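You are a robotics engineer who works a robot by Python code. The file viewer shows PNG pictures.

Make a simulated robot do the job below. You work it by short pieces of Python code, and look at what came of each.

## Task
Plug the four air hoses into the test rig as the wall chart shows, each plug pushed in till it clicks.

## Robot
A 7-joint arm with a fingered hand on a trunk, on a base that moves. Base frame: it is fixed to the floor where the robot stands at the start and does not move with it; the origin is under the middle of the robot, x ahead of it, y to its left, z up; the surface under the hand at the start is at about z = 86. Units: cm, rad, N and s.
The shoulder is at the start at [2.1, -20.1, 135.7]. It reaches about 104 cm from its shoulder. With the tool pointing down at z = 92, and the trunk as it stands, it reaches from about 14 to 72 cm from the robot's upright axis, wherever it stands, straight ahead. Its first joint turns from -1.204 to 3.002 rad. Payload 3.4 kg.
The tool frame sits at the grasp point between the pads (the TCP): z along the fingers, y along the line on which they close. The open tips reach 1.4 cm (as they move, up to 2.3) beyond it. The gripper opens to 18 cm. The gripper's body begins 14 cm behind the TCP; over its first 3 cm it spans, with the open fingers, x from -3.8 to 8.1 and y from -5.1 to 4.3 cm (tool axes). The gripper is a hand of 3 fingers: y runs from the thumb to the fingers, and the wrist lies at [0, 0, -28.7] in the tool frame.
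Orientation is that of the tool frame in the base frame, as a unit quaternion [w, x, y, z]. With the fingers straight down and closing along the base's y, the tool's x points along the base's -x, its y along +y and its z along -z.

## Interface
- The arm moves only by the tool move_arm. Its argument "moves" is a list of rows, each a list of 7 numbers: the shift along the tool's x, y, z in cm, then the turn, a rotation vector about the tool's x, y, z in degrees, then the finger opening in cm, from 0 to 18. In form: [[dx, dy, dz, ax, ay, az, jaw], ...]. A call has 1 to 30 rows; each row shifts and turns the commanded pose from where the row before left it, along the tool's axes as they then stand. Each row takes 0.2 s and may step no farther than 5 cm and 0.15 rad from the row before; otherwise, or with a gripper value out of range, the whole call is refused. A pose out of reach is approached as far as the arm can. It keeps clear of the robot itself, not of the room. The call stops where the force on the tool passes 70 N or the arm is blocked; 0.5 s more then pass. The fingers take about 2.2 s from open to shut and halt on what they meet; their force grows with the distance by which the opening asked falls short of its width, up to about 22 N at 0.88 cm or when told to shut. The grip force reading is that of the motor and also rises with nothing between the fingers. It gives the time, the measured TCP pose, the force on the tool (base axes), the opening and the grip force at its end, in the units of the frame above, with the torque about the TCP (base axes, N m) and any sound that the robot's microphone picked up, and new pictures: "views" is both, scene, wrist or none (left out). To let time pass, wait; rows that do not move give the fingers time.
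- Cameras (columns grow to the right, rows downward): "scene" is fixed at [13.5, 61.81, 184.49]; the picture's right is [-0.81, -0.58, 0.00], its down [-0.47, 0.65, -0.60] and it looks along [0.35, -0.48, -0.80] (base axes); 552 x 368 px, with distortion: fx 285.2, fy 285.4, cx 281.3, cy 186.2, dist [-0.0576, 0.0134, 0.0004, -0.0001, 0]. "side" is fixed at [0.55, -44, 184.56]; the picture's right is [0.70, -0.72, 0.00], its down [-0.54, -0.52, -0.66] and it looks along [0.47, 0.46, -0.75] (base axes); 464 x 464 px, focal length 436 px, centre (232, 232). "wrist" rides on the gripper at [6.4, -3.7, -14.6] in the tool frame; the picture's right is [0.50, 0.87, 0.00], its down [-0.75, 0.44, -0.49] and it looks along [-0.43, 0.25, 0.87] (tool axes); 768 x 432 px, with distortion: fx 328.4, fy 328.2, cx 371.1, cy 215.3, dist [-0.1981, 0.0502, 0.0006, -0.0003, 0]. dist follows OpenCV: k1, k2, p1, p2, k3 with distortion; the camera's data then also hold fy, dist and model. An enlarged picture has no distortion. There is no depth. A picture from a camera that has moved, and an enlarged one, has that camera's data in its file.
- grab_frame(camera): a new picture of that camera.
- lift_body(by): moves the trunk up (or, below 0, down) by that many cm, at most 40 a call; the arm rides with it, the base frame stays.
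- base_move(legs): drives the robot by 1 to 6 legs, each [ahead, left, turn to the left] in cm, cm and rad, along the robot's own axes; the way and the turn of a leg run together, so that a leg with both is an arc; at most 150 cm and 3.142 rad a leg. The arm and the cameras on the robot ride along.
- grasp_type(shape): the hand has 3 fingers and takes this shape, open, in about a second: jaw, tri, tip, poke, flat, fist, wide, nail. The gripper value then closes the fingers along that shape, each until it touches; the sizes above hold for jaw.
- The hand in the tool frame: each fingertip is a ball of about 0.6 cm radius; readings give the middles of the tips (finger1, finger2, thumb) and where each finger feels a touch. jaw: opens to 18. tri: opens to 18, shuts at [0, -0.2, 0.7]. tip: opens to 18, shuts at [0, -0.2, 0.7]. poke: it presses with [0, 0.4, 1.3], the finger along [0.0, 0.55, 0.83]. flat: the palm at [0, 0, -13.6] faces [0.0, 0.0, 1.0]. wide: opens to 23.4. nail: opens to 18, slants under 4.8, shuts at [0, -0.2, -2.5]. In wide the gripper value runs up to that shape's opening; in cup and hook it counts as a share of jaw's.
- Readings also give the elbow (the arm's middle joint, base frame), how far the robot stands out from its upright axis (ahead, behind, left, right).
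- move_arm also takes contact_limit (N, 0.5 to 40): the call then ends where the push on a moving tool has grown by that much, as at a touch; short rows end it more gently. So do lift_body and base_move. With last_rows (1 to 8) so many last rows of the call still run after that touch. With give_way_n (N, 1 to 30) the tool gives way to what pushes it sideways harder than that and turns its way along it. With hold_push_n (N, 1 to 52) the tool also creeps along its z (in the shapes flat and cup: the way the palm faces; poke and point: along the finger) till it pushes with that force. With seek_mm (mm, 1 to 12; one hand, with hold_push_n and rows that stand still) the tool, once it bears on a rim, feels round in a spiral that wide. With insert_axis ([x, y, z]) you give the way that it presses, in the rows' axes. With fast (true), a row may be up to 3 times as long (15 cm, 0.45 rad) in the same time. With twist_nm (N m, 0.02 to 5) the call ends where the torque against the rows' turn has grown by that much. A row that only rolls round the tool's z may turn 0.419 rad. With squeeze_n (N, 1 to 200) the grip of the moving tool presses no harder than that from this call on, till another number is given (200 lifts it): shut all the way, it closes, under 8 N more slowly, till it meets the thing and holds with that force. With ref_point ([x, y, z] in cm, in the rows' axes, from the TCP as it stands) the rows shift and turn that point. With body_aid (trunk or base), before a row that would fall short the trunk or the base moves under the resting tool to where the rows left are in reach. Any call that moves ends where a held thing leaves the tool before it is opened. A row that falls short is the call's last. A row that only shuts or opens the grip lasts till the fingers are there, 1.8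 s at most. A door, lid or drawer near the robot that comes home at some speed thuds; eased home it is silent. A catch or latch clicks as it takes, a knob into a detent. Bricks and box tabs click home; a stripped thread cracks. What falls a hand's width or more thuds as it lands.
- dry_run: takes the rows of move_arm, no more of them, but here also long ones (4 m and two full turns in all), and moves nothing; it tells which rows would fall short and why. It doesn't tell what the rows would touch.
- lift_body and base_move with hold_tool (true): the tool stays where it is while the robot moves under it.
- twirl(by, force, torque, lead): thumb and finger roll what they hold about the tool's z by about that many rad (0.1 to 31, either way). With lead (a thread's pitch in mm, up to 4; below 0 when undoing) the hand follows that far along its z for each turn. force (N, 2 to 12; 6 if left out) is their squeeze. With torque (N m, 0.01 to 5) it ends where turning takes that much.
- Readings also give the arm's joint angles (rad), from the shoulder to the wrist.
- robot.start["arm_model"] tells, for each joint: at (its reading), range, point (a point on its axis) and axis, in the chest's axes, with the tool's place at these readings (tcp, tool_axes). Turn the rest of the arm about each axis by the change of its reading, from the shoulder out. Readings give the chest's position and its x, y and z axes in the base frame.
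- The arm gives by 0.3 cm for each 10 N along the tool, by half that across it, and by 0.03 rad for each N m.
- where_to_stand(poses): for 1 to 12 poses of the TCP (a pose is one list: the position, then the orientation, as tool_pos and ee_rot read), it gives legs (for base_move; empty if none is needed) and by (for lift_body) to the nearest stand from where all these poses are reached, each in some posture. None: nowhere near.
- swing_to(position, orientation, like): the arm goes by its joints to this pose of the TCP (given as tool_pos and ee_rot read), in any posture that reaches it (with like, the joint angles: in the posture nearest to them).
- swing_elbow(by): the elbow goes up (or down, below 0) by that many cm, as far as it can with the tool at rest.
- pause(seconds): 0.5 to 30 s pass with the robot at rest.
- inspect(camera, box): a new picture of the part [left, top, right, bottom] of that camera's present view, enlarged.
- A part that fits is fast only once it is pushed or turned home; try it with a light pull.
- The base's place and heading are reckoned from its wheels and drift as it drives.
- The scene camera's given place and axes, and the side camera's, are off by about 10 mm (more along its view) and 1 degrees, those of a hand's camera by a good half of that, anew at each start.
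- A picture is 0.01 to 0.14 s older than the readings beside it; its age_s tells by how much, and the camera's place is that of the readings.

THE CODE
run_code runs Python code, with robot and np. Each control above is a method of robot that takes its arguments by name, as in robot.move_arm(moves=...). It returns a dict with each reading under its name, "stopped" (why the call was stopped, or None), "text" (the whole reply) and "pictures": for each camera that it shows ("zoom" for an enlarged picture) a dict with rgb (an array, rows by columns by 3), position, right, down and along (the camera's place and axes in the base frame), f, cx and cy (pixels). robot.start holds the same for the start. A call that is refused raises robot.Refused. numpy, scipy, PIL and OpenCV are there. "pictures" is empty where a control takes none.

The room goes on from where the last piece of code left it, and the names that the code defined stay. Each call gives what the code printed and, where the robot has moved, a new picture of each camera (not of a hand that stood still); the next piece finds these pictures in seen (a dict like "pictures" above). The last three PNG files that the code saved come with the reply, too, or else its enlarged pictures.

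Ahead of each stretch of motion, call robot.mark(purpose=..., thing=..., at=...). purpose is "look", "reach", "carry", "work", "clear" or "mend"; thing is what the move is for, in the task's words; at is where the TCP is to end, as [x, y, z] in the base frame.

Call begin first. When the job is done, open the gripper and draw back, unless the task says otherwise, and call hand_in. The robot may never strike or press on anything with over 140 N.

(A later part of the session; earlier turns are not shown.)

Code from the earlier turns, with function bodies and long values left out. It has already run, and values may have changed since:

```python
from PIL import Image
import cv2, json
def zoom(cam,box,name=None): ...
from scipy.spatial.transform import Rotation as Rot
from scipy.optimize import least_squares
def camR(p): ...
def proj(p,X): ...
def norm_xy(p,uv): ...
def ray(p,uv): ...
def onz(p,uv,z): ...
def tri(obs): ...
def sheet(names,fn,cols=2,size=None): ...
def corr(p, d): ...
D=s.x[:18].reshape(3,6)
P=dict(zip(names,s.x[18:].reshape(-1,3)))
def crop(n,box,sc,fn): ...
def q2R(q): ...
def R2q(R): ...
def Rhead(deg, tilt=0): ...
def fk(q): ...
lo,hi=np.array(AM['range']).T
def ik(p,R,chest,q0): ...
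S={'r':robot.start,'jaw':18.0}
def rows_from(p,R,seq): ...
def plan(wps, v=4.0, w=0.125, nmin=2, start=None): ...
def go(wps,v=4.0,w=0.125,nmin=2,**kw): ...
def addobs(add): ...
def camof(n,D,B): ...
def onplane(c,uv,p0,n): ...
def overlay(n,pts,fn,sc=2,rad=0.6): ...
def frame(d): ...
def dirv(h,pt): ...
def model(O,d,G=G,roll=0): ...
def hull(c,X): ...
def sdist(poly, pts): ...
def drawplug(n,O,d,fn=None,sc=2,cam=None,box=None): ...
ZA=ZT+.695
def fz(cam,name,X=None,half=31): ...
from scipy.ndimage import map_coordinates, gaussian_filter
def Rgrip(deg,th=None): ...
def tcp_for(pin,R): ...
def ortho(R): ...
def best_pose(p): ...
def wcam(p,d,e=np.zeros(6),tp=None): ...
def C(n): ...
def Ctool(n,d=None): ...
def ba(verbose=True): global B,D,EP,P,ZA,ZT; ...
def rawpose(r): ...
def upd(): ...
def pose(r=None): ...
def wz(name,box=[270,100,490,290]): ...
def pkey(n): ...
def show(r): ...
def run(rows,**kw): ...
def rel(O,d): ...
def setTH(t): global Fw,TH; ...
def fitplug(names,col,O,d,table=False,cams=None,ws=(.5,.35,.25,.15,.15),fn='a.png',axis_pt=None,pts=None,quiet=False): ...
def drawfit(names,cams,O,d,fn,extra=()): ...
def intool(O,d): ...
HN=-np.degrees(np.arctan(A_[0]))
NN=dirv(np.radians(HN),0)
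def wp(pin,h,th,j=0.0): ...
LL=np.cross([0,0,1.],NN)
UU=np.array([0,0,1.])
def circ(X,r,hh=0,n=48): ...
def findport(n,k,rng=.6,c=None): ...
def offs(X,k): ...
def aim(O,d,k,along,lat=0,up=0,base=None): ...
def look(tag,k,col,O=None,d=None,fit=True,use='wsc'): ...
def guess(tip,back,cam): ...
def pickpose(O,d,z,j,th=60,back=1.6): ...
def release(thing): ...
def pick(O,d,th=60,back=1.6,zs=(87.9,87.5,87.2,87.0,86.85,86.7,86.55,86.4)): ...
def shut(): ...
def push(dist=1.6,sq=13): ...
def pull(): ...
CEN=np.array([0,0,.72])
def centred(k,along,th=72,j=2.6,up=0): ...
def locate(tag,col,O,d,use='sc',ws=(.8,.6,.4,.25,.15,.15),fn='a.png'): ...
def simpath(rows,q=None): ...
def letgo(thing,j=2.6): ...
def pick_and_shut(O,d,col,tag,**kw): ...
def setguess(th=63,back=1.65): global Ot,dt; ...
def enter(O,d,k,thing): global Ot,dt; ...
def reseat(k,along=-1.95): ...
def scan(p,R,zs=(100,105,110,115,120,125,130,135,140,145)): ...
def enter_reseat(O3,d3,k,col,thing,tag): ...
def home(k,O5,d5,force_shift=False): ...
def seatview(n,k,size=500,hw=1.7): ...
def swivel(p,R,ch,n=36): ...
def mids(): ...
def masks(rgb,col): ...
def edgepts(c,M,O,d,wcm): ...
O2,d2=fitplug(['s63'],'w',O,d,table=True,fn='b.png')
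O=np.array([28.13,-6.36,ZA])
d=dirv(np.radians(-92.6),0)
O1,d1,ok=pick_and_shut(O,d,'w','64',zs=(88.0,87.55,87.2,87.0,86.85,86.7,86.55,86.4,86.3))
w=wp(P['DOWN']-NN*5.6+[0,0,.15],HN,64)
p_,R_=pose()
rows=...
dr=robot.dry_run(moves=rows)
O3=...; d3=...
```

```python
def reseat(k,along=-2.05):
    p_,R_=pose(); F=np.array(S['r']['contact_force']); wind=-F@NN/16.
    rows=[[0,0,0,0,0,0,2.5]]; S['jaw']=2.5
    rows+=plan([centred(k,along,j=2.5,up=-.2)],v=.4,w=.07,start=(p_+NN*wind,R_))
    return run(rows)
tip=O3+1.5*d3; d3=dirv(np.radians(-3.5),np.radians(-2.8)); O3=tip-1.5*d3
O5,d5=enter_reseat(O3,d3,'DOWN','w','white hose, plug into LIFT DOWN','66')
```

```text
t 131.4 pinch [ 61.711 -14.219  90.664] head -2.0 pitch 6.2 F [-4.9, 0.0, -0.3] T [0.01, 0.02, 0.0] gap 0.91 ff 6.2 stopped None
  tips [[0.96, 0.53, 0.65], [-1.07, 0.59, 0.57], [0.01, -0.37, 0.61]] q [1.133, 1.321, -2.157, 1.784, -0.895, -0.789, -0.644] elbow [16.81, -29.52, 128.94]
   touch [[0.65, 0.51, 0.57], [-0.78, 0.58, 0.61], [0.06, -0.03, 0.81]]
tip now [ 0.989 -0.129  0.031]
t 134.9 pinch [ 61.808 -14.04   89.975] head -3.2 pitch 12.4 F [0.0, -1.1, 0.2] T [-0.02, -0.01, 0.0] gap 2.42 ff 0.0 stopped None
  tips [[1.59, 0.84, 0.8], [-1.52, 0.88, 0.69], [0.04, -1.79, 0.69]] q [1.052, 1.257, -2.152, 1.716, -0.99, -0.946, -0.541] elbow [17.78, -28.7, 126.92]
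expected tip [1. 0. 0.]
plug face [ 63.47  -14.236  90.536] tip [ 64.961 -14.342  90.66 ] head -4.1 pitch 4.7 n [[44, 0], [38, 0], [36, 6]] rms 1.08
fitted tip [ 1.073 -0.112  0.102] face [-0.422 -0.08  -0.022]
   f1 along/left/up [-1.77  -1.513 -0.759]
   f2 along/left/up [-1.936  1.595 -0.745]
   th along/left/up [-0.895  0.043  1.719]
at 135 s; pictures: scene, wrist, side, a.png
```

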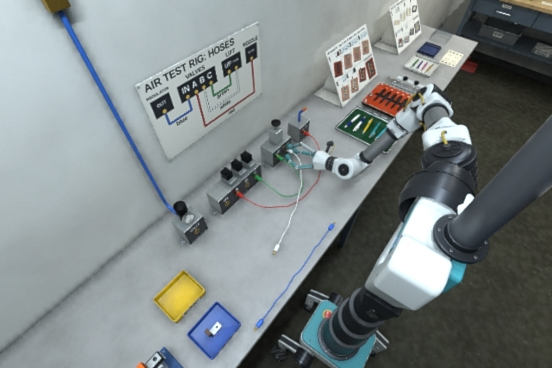

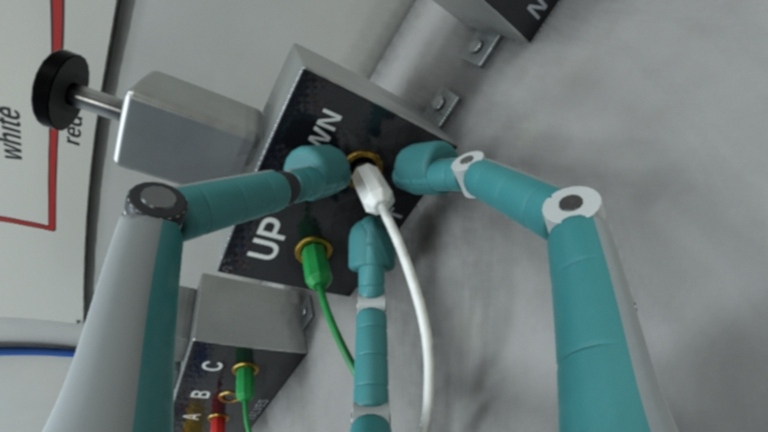

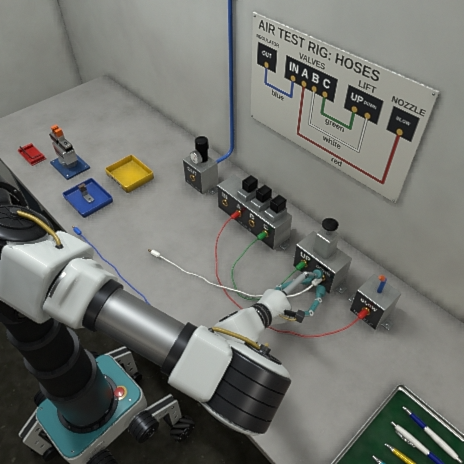

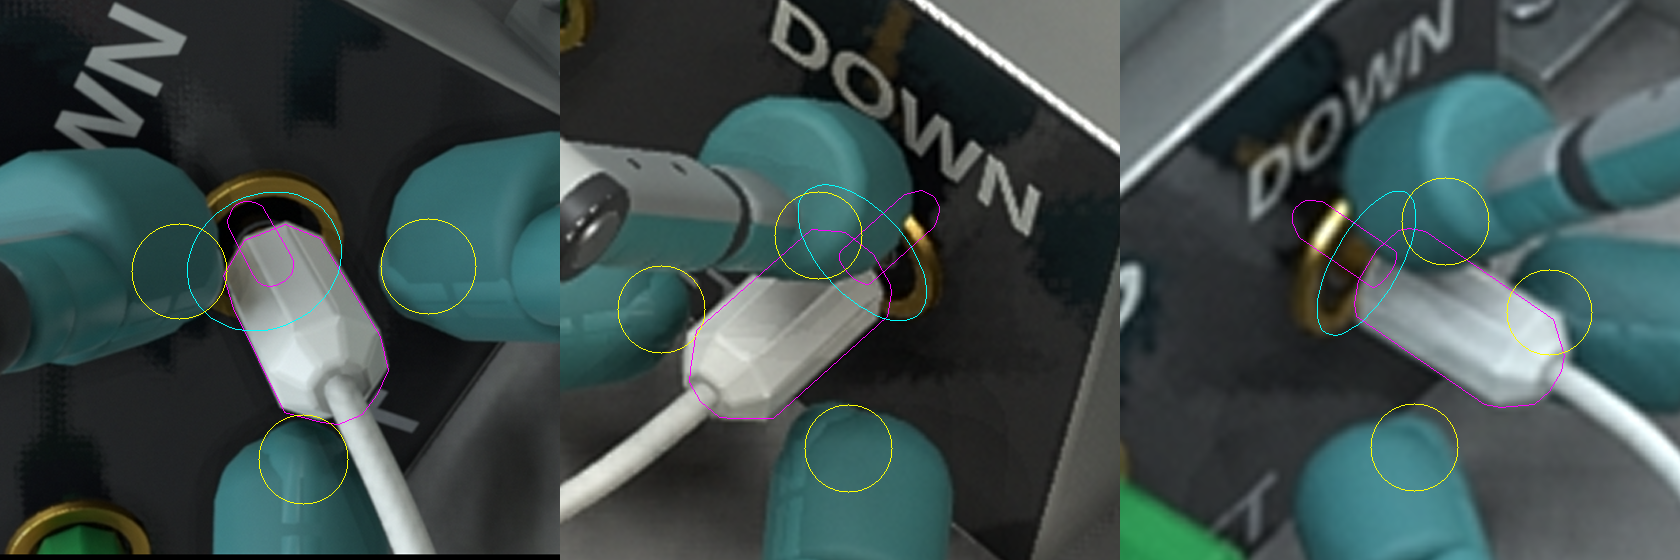

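```python
def push(dist=1.6,sq=16):
    p_,R_=pose(); n=int(np.ceil(dist/.25))
    return run(rows_from(p_,R_,[(p_+(NN*dist+UU*.15)*(i+1)/n,R_,0.0) for i in range(n)]),contact_limit=25,squeeze_n=sq)
def pull():
    p_,R_=pose(); dist=(-np.array(S['r']['contact_force'])@NN+4.5)/14.5
    return run(rows_from(p_,R_,[(p_-(NN*dist+UU*.12)*f,R_,0.0) for f in (.35,.65,.87,1)]),squeeze_n=10)
def home(k,O5,d5):
    p_,R_=pose(); cen=p_+R_@CEN; want=O5-1.58*d5-UU*.08; sh=want-cen; short=max(.45,-offs(O5,k)[0]); print('shift',sh,'short',short)
    big=abs(sh@NN)>.3 or abs(sh@LL)>.18 or sh[2]<-.06 or sh[2]>.2
    rows=(rows_from(p_,R_,[(p_+sh,R_,2.5)]) if big else [])+[[0,0,0,0,0,0,0.]]
    r=run(rows,squeeze_n=16)
    if not all(t is not None for t in r.get('touch',[None])): return False
    ft=np.array(r['fingertips']); spread=ft[:2,1].mean()-ft[2,1]; print('spread',spread)
    if spread<1.42: return False
    r=push(short+1.25,17)
    if not r.get('heard'): return False
    r=pull(); return True
ok=home('DOWN',O5,d5); print(ok)
O6,d6=look('67','DOWN','w',O=P['DOWN'],d=NN,fit=False)
Image.fromarray(np.hstack([seatview('w47','A'),seatview('w67','DOWN')])).save('b.png')
```

```text
shift [-0.032 -0.076 -0.135] short 0.45
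t 137.0 pinch [ 61.706 -14.082  89.823] head -3.2 pitch 12.4 F [1.9, -0.7, -0.7] T [-0.06, -0.02, -0.04] gap 1.33 ff 15.8 stopped None
  tips [[0.75, 0.33, 0.63], [-0.76, 0.44, 0.67], [-0.05, -1.46, 0.54]] q [1.049, 1.257, -2.15, 1.712, -0.991, -0.948, -0.539] elbow [18.23, -28.7, 127.06]
   touch [[0.48, 0.17, 0.64], [-0.48, 0.26, 0.57], [-0.02, -0.99, 0.63]]
spread 1.845
t 139.0 pinch [ 62.531 -14.148  89.775] head -3.0 pitch 12.1 F [-13.8, 0.2, 0.6] T [0.01, -0.05, -0.05] gap 1.39 ff 16.9 stopped None
  tips [[0.7, 0.52, 0.67], [-0.7, 0.57, 0.7], [0.07, -1.31, 0.48]] q [1.054, 1.244, -2.138, 1.693, -0.979, -0.922, -0.541] elbow [18.62, -28.57, 127.0]
   touch [[0.5, 0.31, 0.58], [-0.51, 0.35, 0.58], [-0.04, -1.08, 0.62]]
   heard snap
t 140.4 pinch [ 62.281 -14.202  89.721] head -3.2 pitch 12.4 F [3.1, -0.9, 0.3] T [0.01, -0.03, 0.0] gap 1.16 ff 9.7 stopped None
  tips [[0.91, 0.4, 0.86], [-0.83, 0.48, 0.67], [-0.04, -1.4, 0.72]] q [1.042, 1.251, -2.135, 1.703, -0.988, -0.937, -0.541] elbow [18.04, -28.71, 126.89]
   touch [[0.61, 0.11, 0.75], [-0.49, 0.21, 0.61], [-0.02, -1.11, 0.83]]
True
expected tip [1.5 0.  0. ]
w47 A [-13.926  -6.063   7.488]
w67 DOWN [-13.999  -5.977   7.165]
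at 140 s; pictures: scene, wrist, side, a.png, b.png
```

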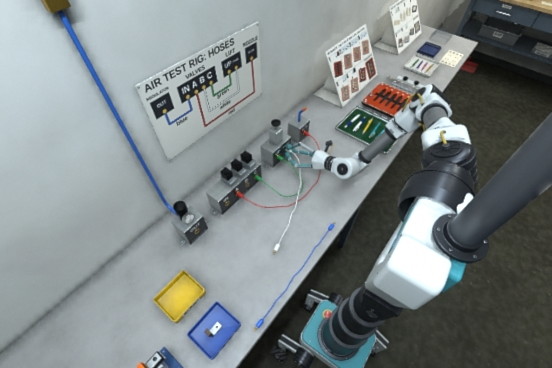

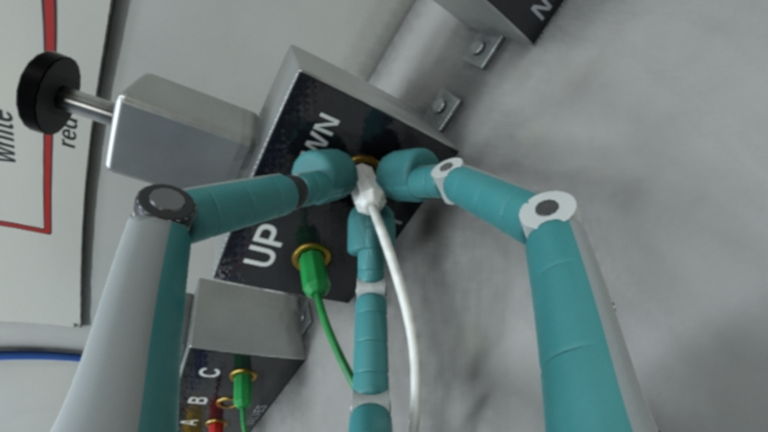

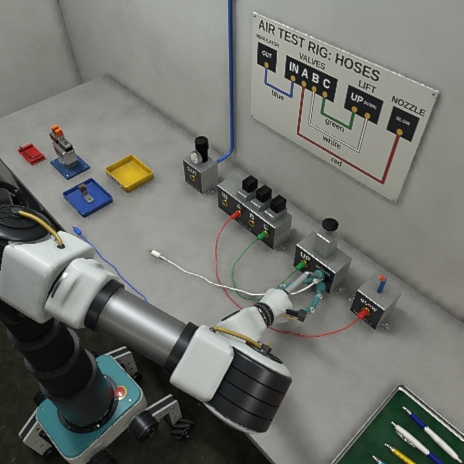

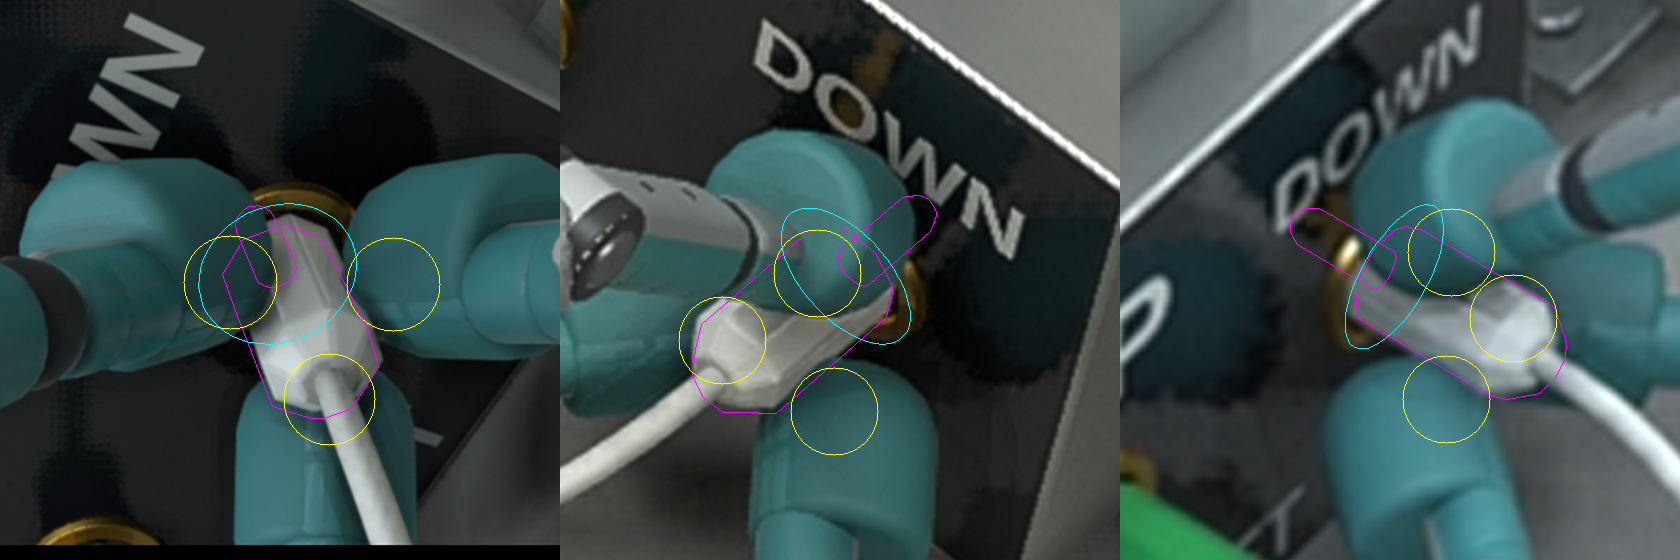

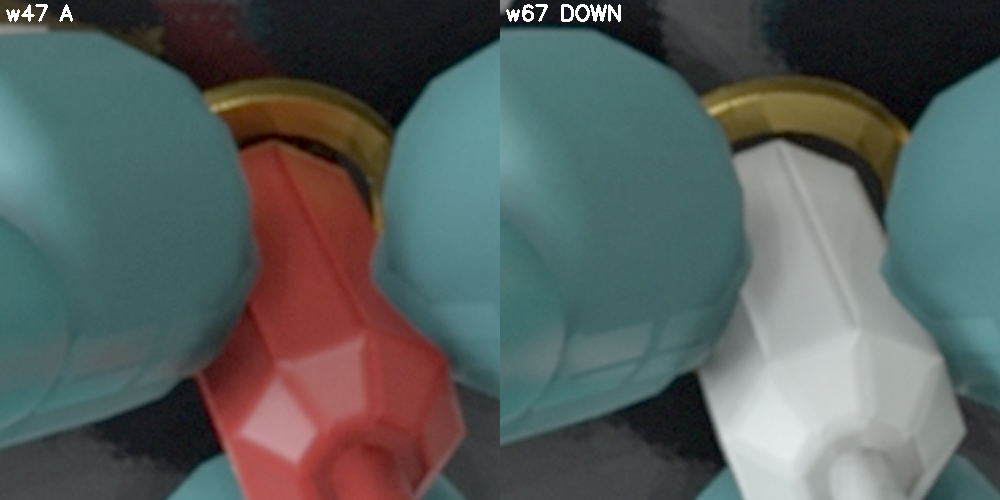

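```python
cs=corr(seen['side'],D[0]); O,d=guess((148.5,250.5),(161,256),cs); print(O,d)
O,d=locate('68','w',O,d,use='sc')
p_,R_=pose(); hv=pickpose(O,d,88.6,2.8); hh=np.degrees(np.arctan2(d[1],d[0]))
w0=[(p_-NN*1.5+UU*1.3,R_,2.8),(p_-NN*3.5+UU*4.5,R_,2.8)]
def mids(): return [(np.array([52,5,97.]),Rgrip(40,60),2.8),(hv[0]+[2,-2,4.5],Rgrip(hh-12,60),2.8)]
S['jaw']=2.8
rows=plan(w0+mids()+[hv],v=4.0); S['jaw']=0.0
dr=robot.dry_run(moves=rows+rows_from(hv[0],hv[1],[pickpose(O,d,86.5,2.8)])); print(len(rows),dr['text']); simpath(rows)
sheet(['s68','c68'],'b.png')
```

```text
[39.855 26.778 86.812] [-0.282  0.959  0.   ]
plug face [39.913 26.85  86.812] tip [39.612 28.32  86.813] head 101.6 pitch 0.0 n [[51, 25], [51, 30]] rms 0.73
19 every row is in reach
fingertips at the last pose, as now bent (base frame): [[40.7, 25.8, 86.7], [39.1, 25.4, 86.8], [39.7, 26.4, 88.3]]
0 [ 1.038  1.268 -2.139  1.715 -1.008 -0.932 -0.52 ] 0.0 elbow [ 17.52  -28.924 127.603] wrist [ 33.335 -12.632  99.956]
3 [ 1.117  1.479 -2.12   1.874 -1.222 -0.689 -0.516] 0.0 elbow [ 11.142 -31.052 132.001] wrist [ 29.646 -15.095 105.946]
6 [ 1.21   1.506 -2.062  1.95  -1.538 -0.332 -0.378] 0.0 elbow [ 10.712 -31.192 132.944] wrist [ 30.766 -13.203 109.544]
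9 [ 1.8    1.348 -2.516  2.015 -2.27  -0.155  0.36 ] 0.0 elbow [ 16.912 -30.074 136.063] wrist [ 33.77  -10.412 111.315]
12 [ 1.8    1.123 -2.516  2.032 -2.673 -0.248  0.709] 0.0 elbow [ 24.714 -26.828 137.866] wrist [ 37.045  -6.906 110.522]
15 [ 1.753  0.857 -2.516  1.945 -2.791 -0.419  0.754] 0.0 elbow [ 32.904 -20.801 138.483] wrist [ 41.525  -2.312 108.735]
18 [ 1.629  0.649 -2.516  1.757 -2.812 -0.593  0.673] 0.5 elbow [ 38.16  -14.717 135.454] wrist [ 45.041   0.771 103.598]
at 140 s; pictures: scene, wrist, side, a.png, b.png
```

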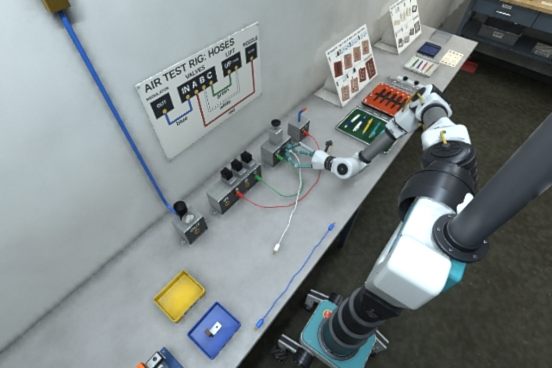

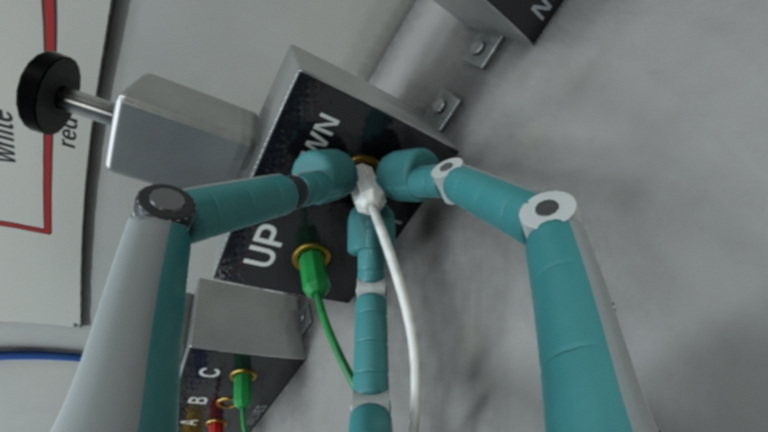

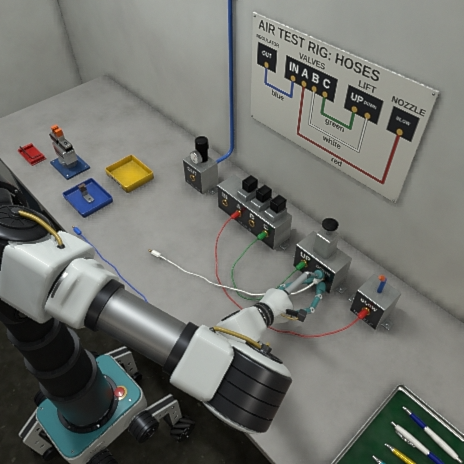

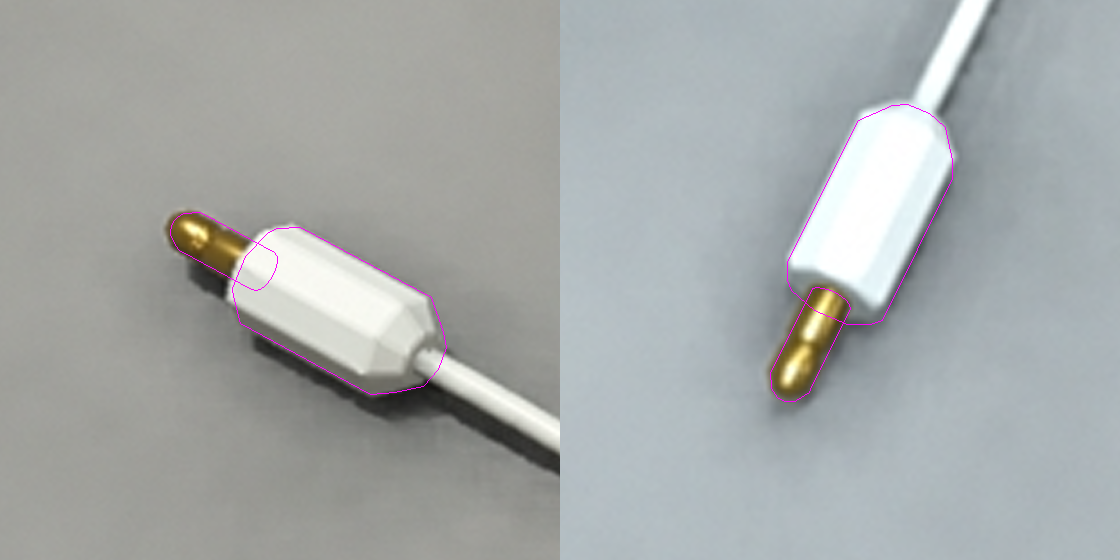

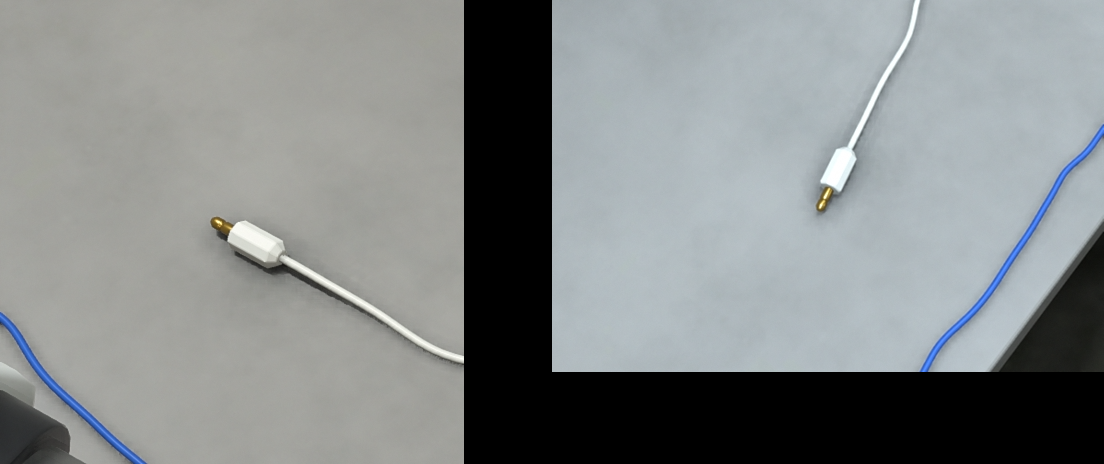

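```python
scan(*pickpose(O,d,86.8,2.4)[:2],zs=(105,110,115,120,125,130,135))
def ik2(p,R,ch,q0,wts=np.array([3,3,3,3,1,1,1.])):
    def f(q):
        pp,RR,_=fk(q); return np.r_[pp+ch-p,30*Rot.from_matrix(RR@R.T).as_rotvec(),0.05*wts*(q-q0)]
    s=least_squares(f,np.clip(q0,lo+.06,hi-.06),bounds=(lo+.05,hi-.05)); return s.x,np.linalg.norm(s.fun[:6])
def simpath(rows,step=3):
    p,R=pose(); q=np.array(S['r']['joint angles']); ch=np.array(S['r']['chest position']); mx=0
    for i,x in enumerate(rows):
        p=p+R@np.array(x[:3]); R=R@Rot.from_rotvec(np.radians(x[3:6])).as_matrix()
        q2,e=ik2(p,R,ch,q); mx=max(mx,np.abs(q2-q).max()); q=q2
        if i%step==0 or i==len(rows)-1: pts=fk(q)[2]+ch; print(i,q,round(e,1),'elbow',pts[3],'wrist',pts[5])
    print('max step',mx)
for th in (72,):
    def mids(): return [(np.array([52,5,96.]),Rgrip(35,th),2.8),(hv[0]+[2,-2,4.5],Rgrip(hh-15,th-5),2.8)]
    S['jaw']=2.8; rows=plan(w0+mids()+[hv],v=4.0); S['jaw']=0.0
    print(robot.dry_run(moves=rows)['text']); simpath(rows)
```

```text
105 [ 0.094  0.647 -0.454  1.974 -4.677 -1.308  1.906] [ 12.133 -15.207 105.   ] 0.0 LIMIT
110 [ 0.258  0.823 -0.723  1.971 -4.532 -1.08   1.881] [ 15.714 -19.888 110.   ] 0.0 LIMIT
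115 [ 0.498  0.938 -1.044  1.964 -4.376 -0.888  1.822] [ 19.652 -22.459 115.   ] 0.0 LIMIT
120 [ 0.807  0.985 -1.424  1.948 -4.177 -0.722  1.712] [ 23.888 -23.356 120.   ] 0.0 LIMIT
125 [ 1.134  0.953 -1.816  1.914 -3.886 -0.589  1.512] [ 28.452 -22.58  125.   ] 0.0 LIMIT
130 [ 1.412  0.833 -2.177  1.835 -3.418 -0.528  1.146] [ 33.484 -19.678 130.   ] 0.0 LIMIT
135 [ 1.617  0.59  -2.573  1.698 -2.72  -0.633  0.59 ] [ 39.295 -12.935 135.   ] 0.0 LIMIT
every row is in reach
fingertips at the last pose, as now bent (base frame): [[40.7, 25.8, 88.8], [39.1, 25.4, 88.9], [39.7, 26.4, 90.5]]
0 [ 1.038  1.268 -2.14   1.715 -1.008 -0.932 -0.52 ] 0.0 elbow [ 17.522 -28.924 127.605] wrist [ 33.335 -12.632  99.957]
3 [ 1.08   1.446 -2.12   1.847 -1.281 -0.766 -0.453] 0.0 elbow [ 12.081 -30.83  131.233] wrist [ 29.029 -14.72  104.245]
6 [ 1.113  1.406 -2.094  1.904 -1.618 -0.593 -0.327] 0.0 elbow [ 13.678 -30.493 130.802] wrist [ 28.994 -11.425 104.819]
9 [ 1.202  1.345 -2.05   1.933 -2.165 -0.397  0.096] 0.0 elbow [ 16.376 -29.851 130.755] wrist [ 31.38   -9.597 105.354]
12 [ 1.346  1.21  -2.086  1.992 -2.812 -0.329  0.685] 0.0 elbow [ 21.706 -28.004 131.085] wrist [ 35.51   -6.471 105.634]
15 [ 1.61   0.896 -2.409  1.881 -2.812 -0.519  0.7  ] 0.0 elbow [ 32.049 -21.678 134.849] wrist [ 41.32   -2.831 105.508]
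18 [ 1.629  0.649 -2.516  1.757 -2.812 -0.593  0.673] 0.5 elbow [ 38.16  -14.717 135.454] wrist [ 45.041   0.771 103.598]
max step 0.23025536692869908
at 140 s; pictures: scene, wrist, side
```

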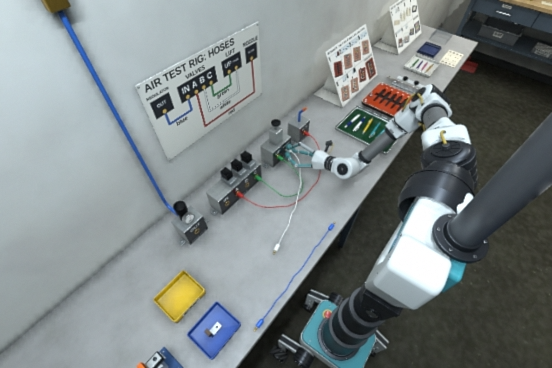

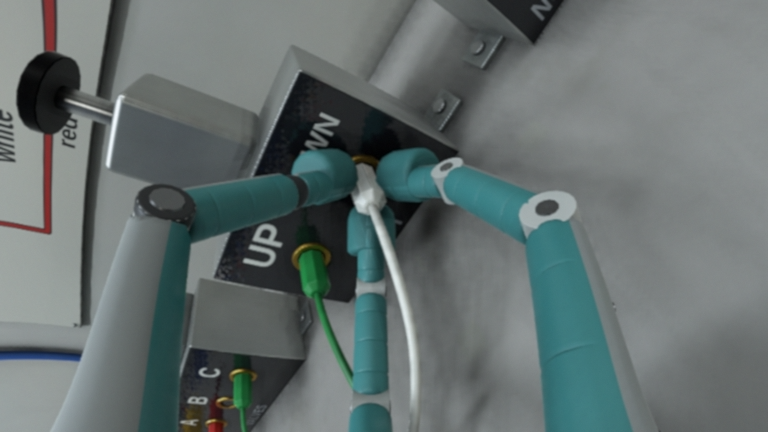

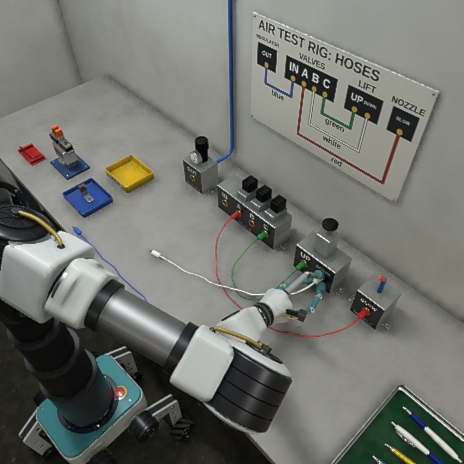

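```python
def mids(): return [(np.array([52,5,97.]),Rgrip(40,60),2.8),(hv[0]+[2,-2,4.5],Rgrip(hh-12,60),2.8)]
w0=letgo('white hose, plug in LIFT DOWN')
rows=plan(w0+mids()+[hv],v=4.0,w=.115)
dr=robot.dry_run(moves=rows+rows_from(hv[0],hv[1],[pickpose(O,d,86.5,2.8)])); print(len(rows),dr['text'])
if 'every row is in reach' in dr:
    robot.mark(purpose='reach',thing='white hose, second plug',at=[float(x) for x in pickpose(O,d,86.8,2.4)[0]])
    r=run(rows)
    O1,d1=locate('69','w',O,d,use='wc',ws=(.6,.5,.35,.25,.15,.15)); rel(O1,d1)
    O2,d2=fitplug(['w69'],'w',O1,d1,table=True,fn='b.png'); rel(O2,d2)
```

```text
t 141.8 pinch [ 62.036 -14.111  89.76 ] head -3.1 pitch 12.4 F [0.1, 0.5, -0.8] T [0.02, -0.01, -0.01] gap 2.78 ff 0.1 stopped None
  tips [[1.67, 1.03, 0.71], [-1.68, 0.89, 0.71], [0.03, -1.94, 0.74]] q [1.042, 1.253, -2.136, 1.707, -0.99, -0.937, -0.541] elbow [17.98, -28.95, 126.92]
   mean force [1.0, -0.68, -0.61]
20 every row is in reach
fingertips at the last pose, as now bent (base frame): [[41.9, 25.5, 86.2], [38.6, 24.9, 86.3], [39.9, 26.6, 88.8]]
t 147.0 pinch [40.314 25.408 88.76 ] head 101.7 pitch -0.2 F [-0.1, 0.8, 0.0] T [0.0, -0.01, -0.03] gap 2.86 ff 0.0 stopped None
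  tips [[1.67, 1.03, 0.71], [-1.83, 1.0, 0.68], [0.03, -1.94, 0.74]] q [1.674, 0.637, -2.546, 1.777, -2.805, -0.581, 0.682] elbow [38.49, -14.19, 136.17]
plug face [40.012 26.693 86.81 ] tip [39.697 28.159 86.81 ] head 102.1 pitch -0.0 n [[46, 18], [26, 29]] rms 0.66
   f1 along/left/up [-1.633 -1.692  1.511]
   f2 along/left/up [-1.618  1.807  1.555]
   th along/left/up [-0.101 -0.066  4.064]
plug face [40.033 26.675 86.812] tip [39.727 28.143 86.812] head 101.8 pitch 0.0 n [[47, 18]] rms 0.53
   f1 along/left/up [-1.6   -1.686  1.509]
   f2 along/left/up [-1.608  1.814  1.553]
   th along/left/up [-0.078 -0.05   4.062]
at 147 s; pictures: scene, wrist, side, a.png, b.png
```

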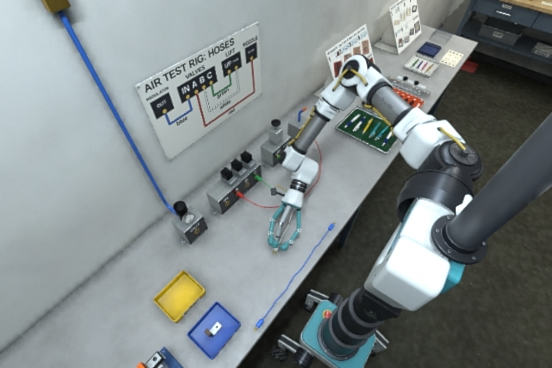

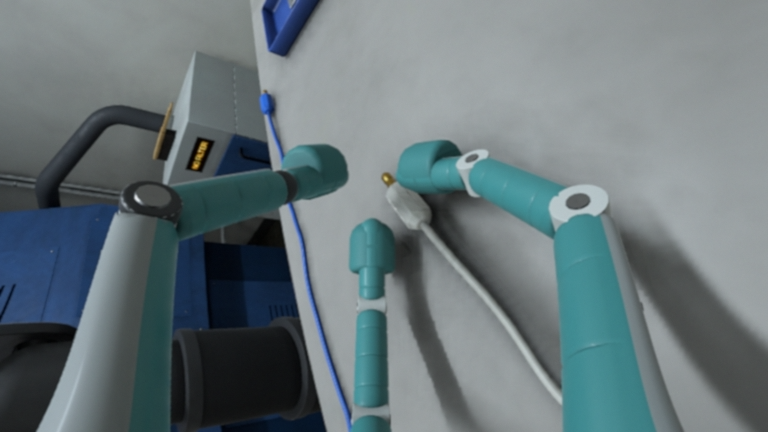

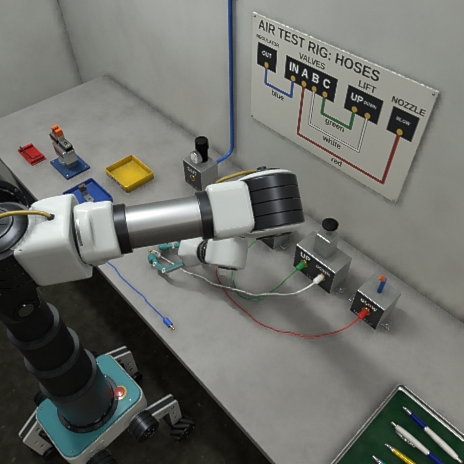

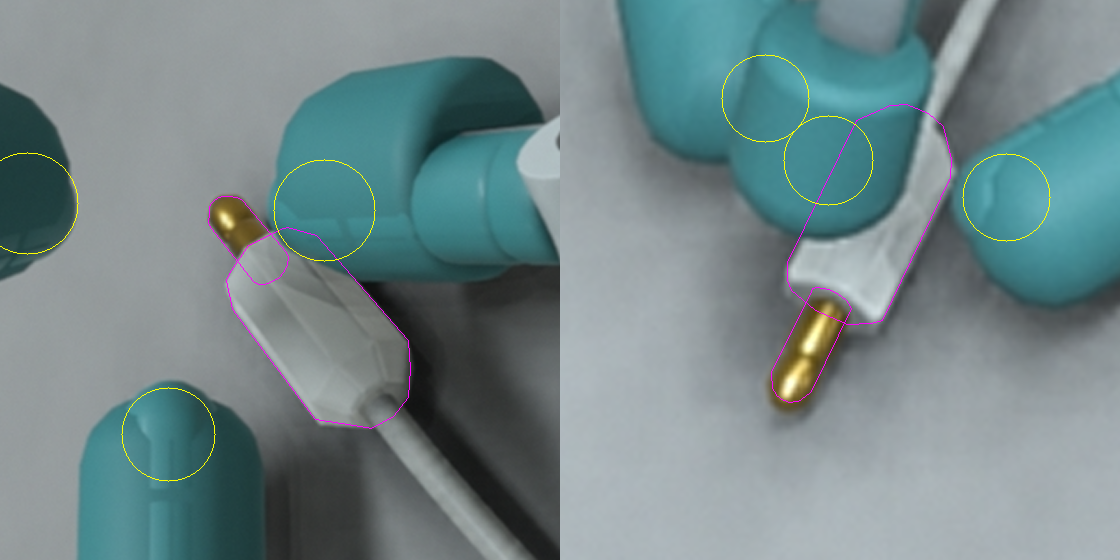

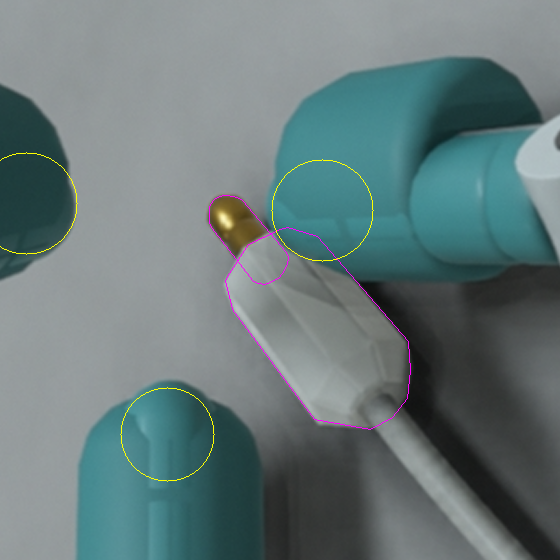

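```python
O=np.array([40.0,26.72,ZA]); d=dirv(np.radians(101.8),0)
O1,d1,ok=pick_and_shut(O,d,'w','70',zs=(88.0,87.55,87.2,87.0,86.85,86.7,86.55,86.4,86.3))
```

```text
t 149.2 pinch [40.292 25.327 87.011] head 101.7 pitch -0.2 F [-0.1, 1.8, 1.9] T [0.03, 0.03, 0.0] gap 2.28 ff 0.2 stopped stopped in row 8: the force on the tool changed by as much as was asked; the commanded pose now lies on the row's line, as far along as the tool got
  tips [[1.53, 0.82, 0.74], [-1.65, 0.92, 0.72], [0.06, -1.77, 0.74]] q [1.623, 0.628, -2.534, 1.735, -2.806, -0.59, 0.661] elbow [38.95, -13.91, 134.73]
   touch [[2.23, 1.78, 0.68], [-2.35, 1.8, 0.75], None]
plug face [39.993 26.793 86.812] tip [39.687 28.261 86.812] head 101.8 pitch -0.0 n [[35, 17]] rms 0.51
   f1 along/left/up [-1.668 -1.524 -0.074]
   f2 along/left/up [-1.731  1.657 -0.146]
   th along/left/up [-0.363 -0.059  2.166]
t 150.4 pinch [40.164 25.327 86.92 ] head 101.7 pitch -0.3 F [0.6, -0.3, 0.8] T [0.01, 0.0, 0.0] gap 0.68 ff 3.8 stopped None
  tips [[1.11, 0.62, 0.74], [-1.21, 0.58, 0.66], [-0.01, -0.64, 0.65]] q [1.621, 0.628, -2.534, 1.733, -2.806, -0.59, 0.66] elbow [38.95, -13.91, 134.73]
   mean force [0.38, -0.38, 0.82]
   touch [[0.63, 0.56, 0.76], [-0.81, 0.67, 0.71], [-0.05, -0.26, 1.01]]
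ok True
at 150 s; pictures: scene, wrist, side, b.png
```

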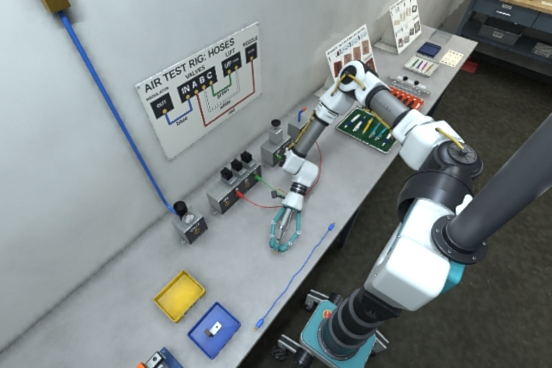

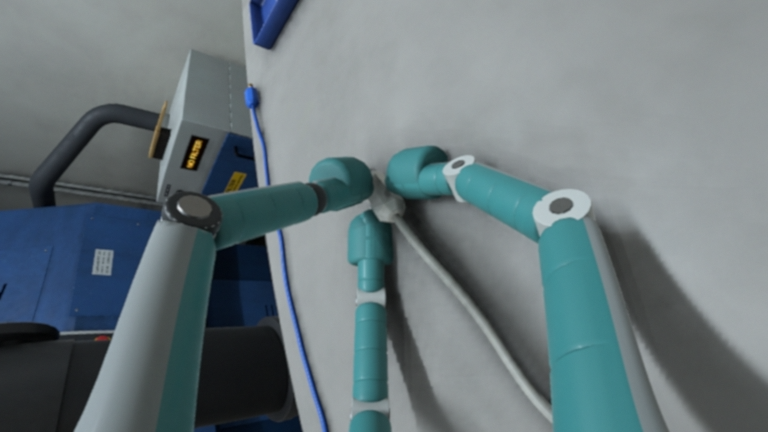

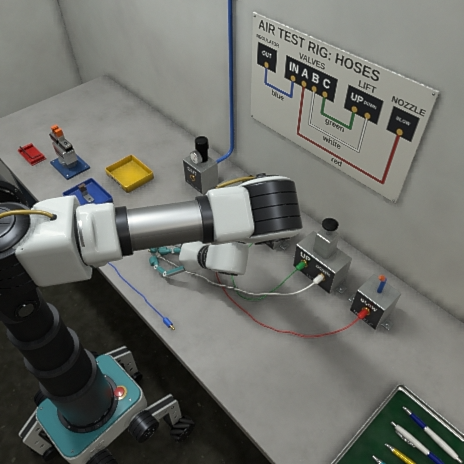

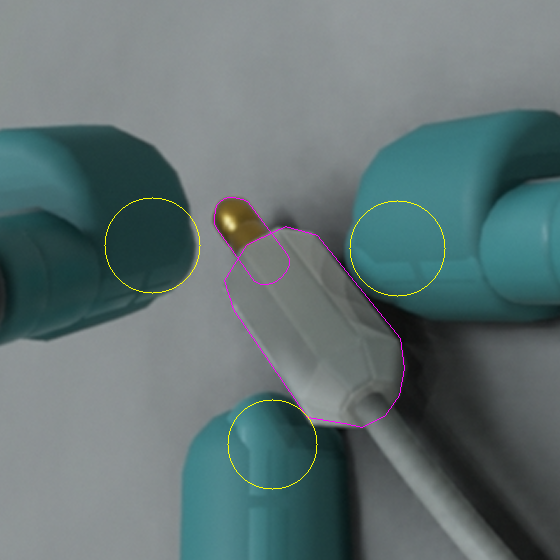

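```python
w=wp(P['B']-NN*5.6+[0,0,.2],HN,65)
robot.mark(purpose='carry',thing='white hose, second plug to VALVES B',at=[float(x) for x in w[0]])
p_,R_=pose()
rows=plan([(p_+[.6,-.6,2.4],Rgrip(98,61),0.0),wp([46,21,94.5],66,64),wp([52,15,95],25,65),wp(P['B']-NN*7.8+[0,.3,2.0],2,65),w],v=3.0,w=.11)
dr=robot.dry_run(moves=rows); print(len(rows),dr['text'])
if 'every row is in reach' in dr:
    r=run(rows,squeeze_n=6); setguess(65,1.65)
    O3,d3=look('71','B','w'); print(intool(O3,d3))
```

```text
20 every row is in reach
fingertips at the last pose, as now bent (base frame): [[59.4, 11.0, 90.6], [59.5, 13.3, 90.6], [60.0, 12.1, 91.7]]
t 155.6 pinch [59.647 12.114 90.638] head -2.8 pitch 4.9 F [-0.9, 0.0, -0.6] T [0.0, -0.03, 0.04] gap 0.69 ff 6.1 stopped None
  tips [[1.03, 0.49, 0.71], [-1.06, 0.53, 0.7], [0.01, -0.54, 0.65]] q [0.454, 0.82, -1.435, 2.011, -0.621, -1.248, -1.405] elbow [19.3, -18.55, 110.27]
   touch [[0.57, 0.45, 0.66], [-0.8, 0.49, 0.66], [-0.03, -0.11, 0.82]]
expected tip [-2.447  0.005 -0.019]
plug face [61.184 12.203 90.55 ] tip [62.678 12.119 90.447] head -3.2 pitch -3.9 n [[6, 0], [5, 22], [11, 21]] rms 0.57
fitted tip [-2.491  0.155 -0.108] face [-3.988  0.165 -0.005]
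   f1 along/left/up [-1.558 -1.205  0.003]
   f2 along/left/up [-1.598  0.885 -0.024]
   th along/left/up [-1.25  -0.185  0.988]
(array([-0.162, -0.07 ,  2.174]), array([ 0.008, -0.361,  0.932]))
at 156 s; pictures: scene, wrist, side, a.png
```

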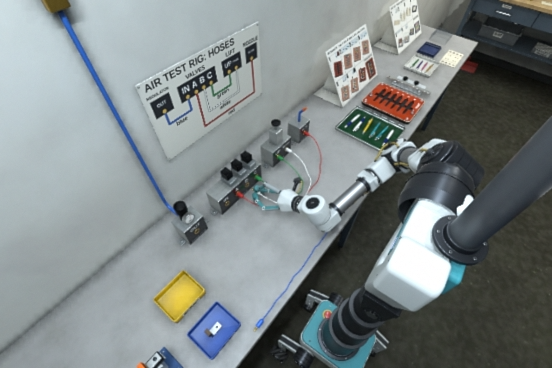

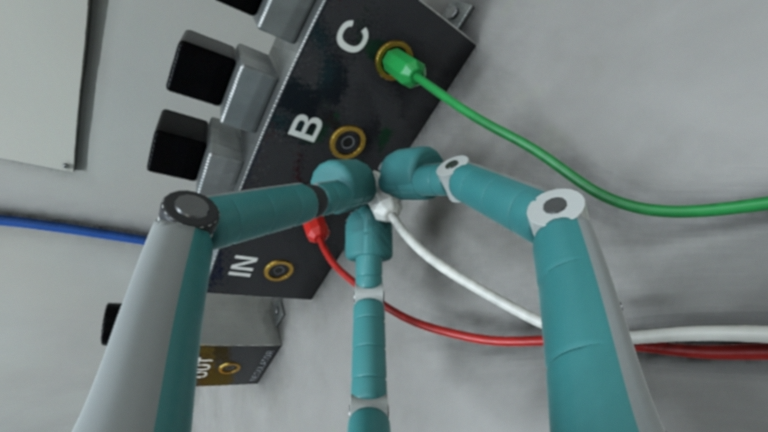

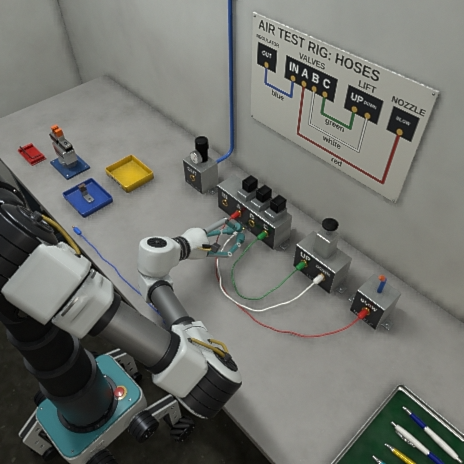

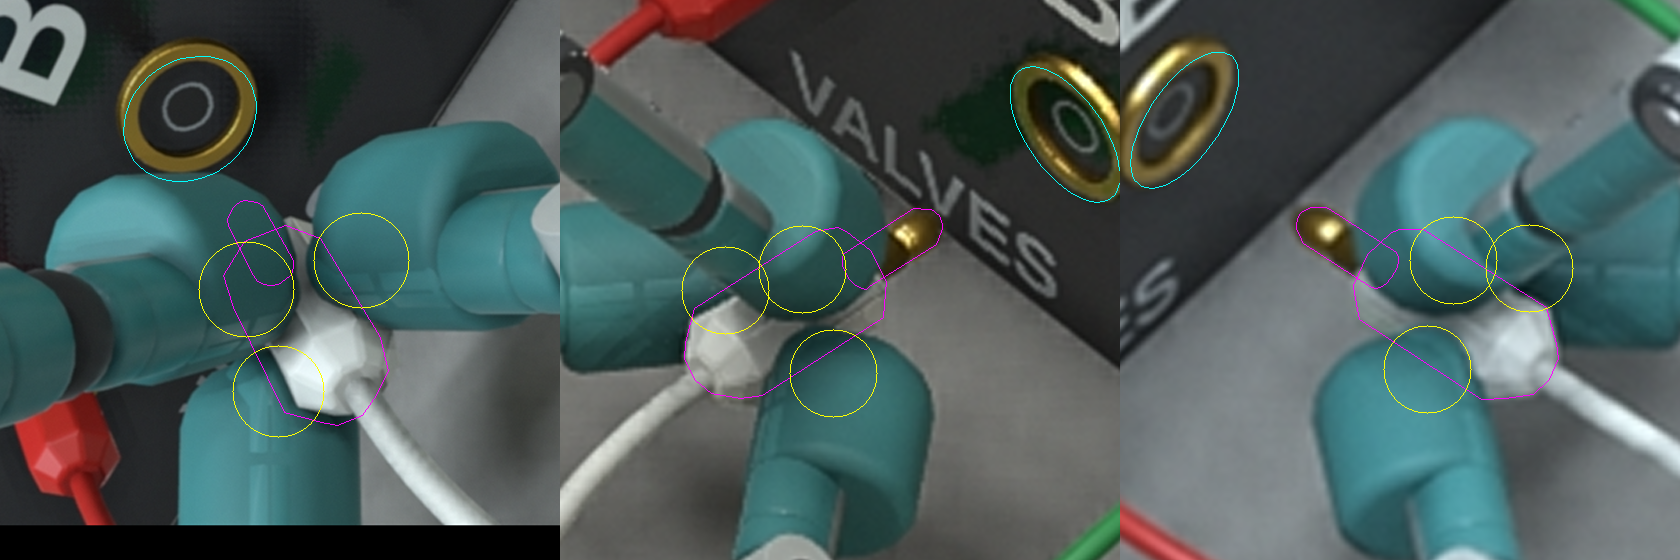

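```python
def reseat(k,along=-2.05):
    p_,R_=pose(); F=np.array(S['r']['contact_force']); wind=-F@NN/16.
    rows=[[0,0,0,0,0,0,2.5]]; S['jaw']=2.5
    rows+=plan([centred(k,along,j=2.5,up=-.3)],v=.4,w=.07,start=(p_+NN*wind,R_))
    return run(rows)
tip=O3+1.5*d3; d3=dirv(np.radians(-3.2),np.radians(-2.5)); O3=tip-1.5*d3
O5,d5=enter_reseat(O3,d3,'B','w','white hose, plug into VALVES B','72')
```

```text
t 158.0 pinch [62.997 11.836 90.655] head -2.8 pitch 7.1 F [-6.0, -1.1, 0.5] T [0.0, 0.01, -0.01] gap 0.77 ff 6.3 stopped None
  tips [[1.03, 0.49, 0.71], [-1.06, 0.53, 0.7], [-0.03, -0.35, 0.58]] q [0.485, 0.794, -1.414, 1.916, -0.634, -1.18, -1.377] elbow [20.06, -18.05, 109.96]
   touch [[0.61, 0.42, 0.7], [-0.74, 0.49, 0.64], [0.04, 0.02, 0.76]]
tip now [0.874 0.044 0.028]
t 161.1 pinch [63.047 11.913 89.833] head -2.5 pitch 12.2 F [-0.2, -0.1, 1.1] T [0.06, -0.01, -0.03] gap 2.63 ff 0.1 stopped None
  tips [[1.62, 0.97, 0.71], [-1.62, 0.9, 0.68], [-0.06, -1.89, 0.66]] q [0.452, 0.773, -1.422, 1.831, -0.787, -1.168, -1.283] elbow [19.9, -17.53, 109.08]
expected tip [ 1. -0.  0.]
plug face [64.573 11.95  90.342] tip [66.071 11.979 90.264] head 1.1 pitch -3.0 n [[36, 4], [28, 11], [32, 15]] rms 0.85
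fitted tip [ 0.904  0.184 -0.291] face [-0.591  0.08  -0.213]
   f1 along/left/up [-1.761 -1.612 -1.038]
   f2 along/left/up [-1.564  1.622 -0.951]
   th along/left/up [-0.973  0.012  1.746]
at 161 s; pictures: scene, wrist, side, a.png
```

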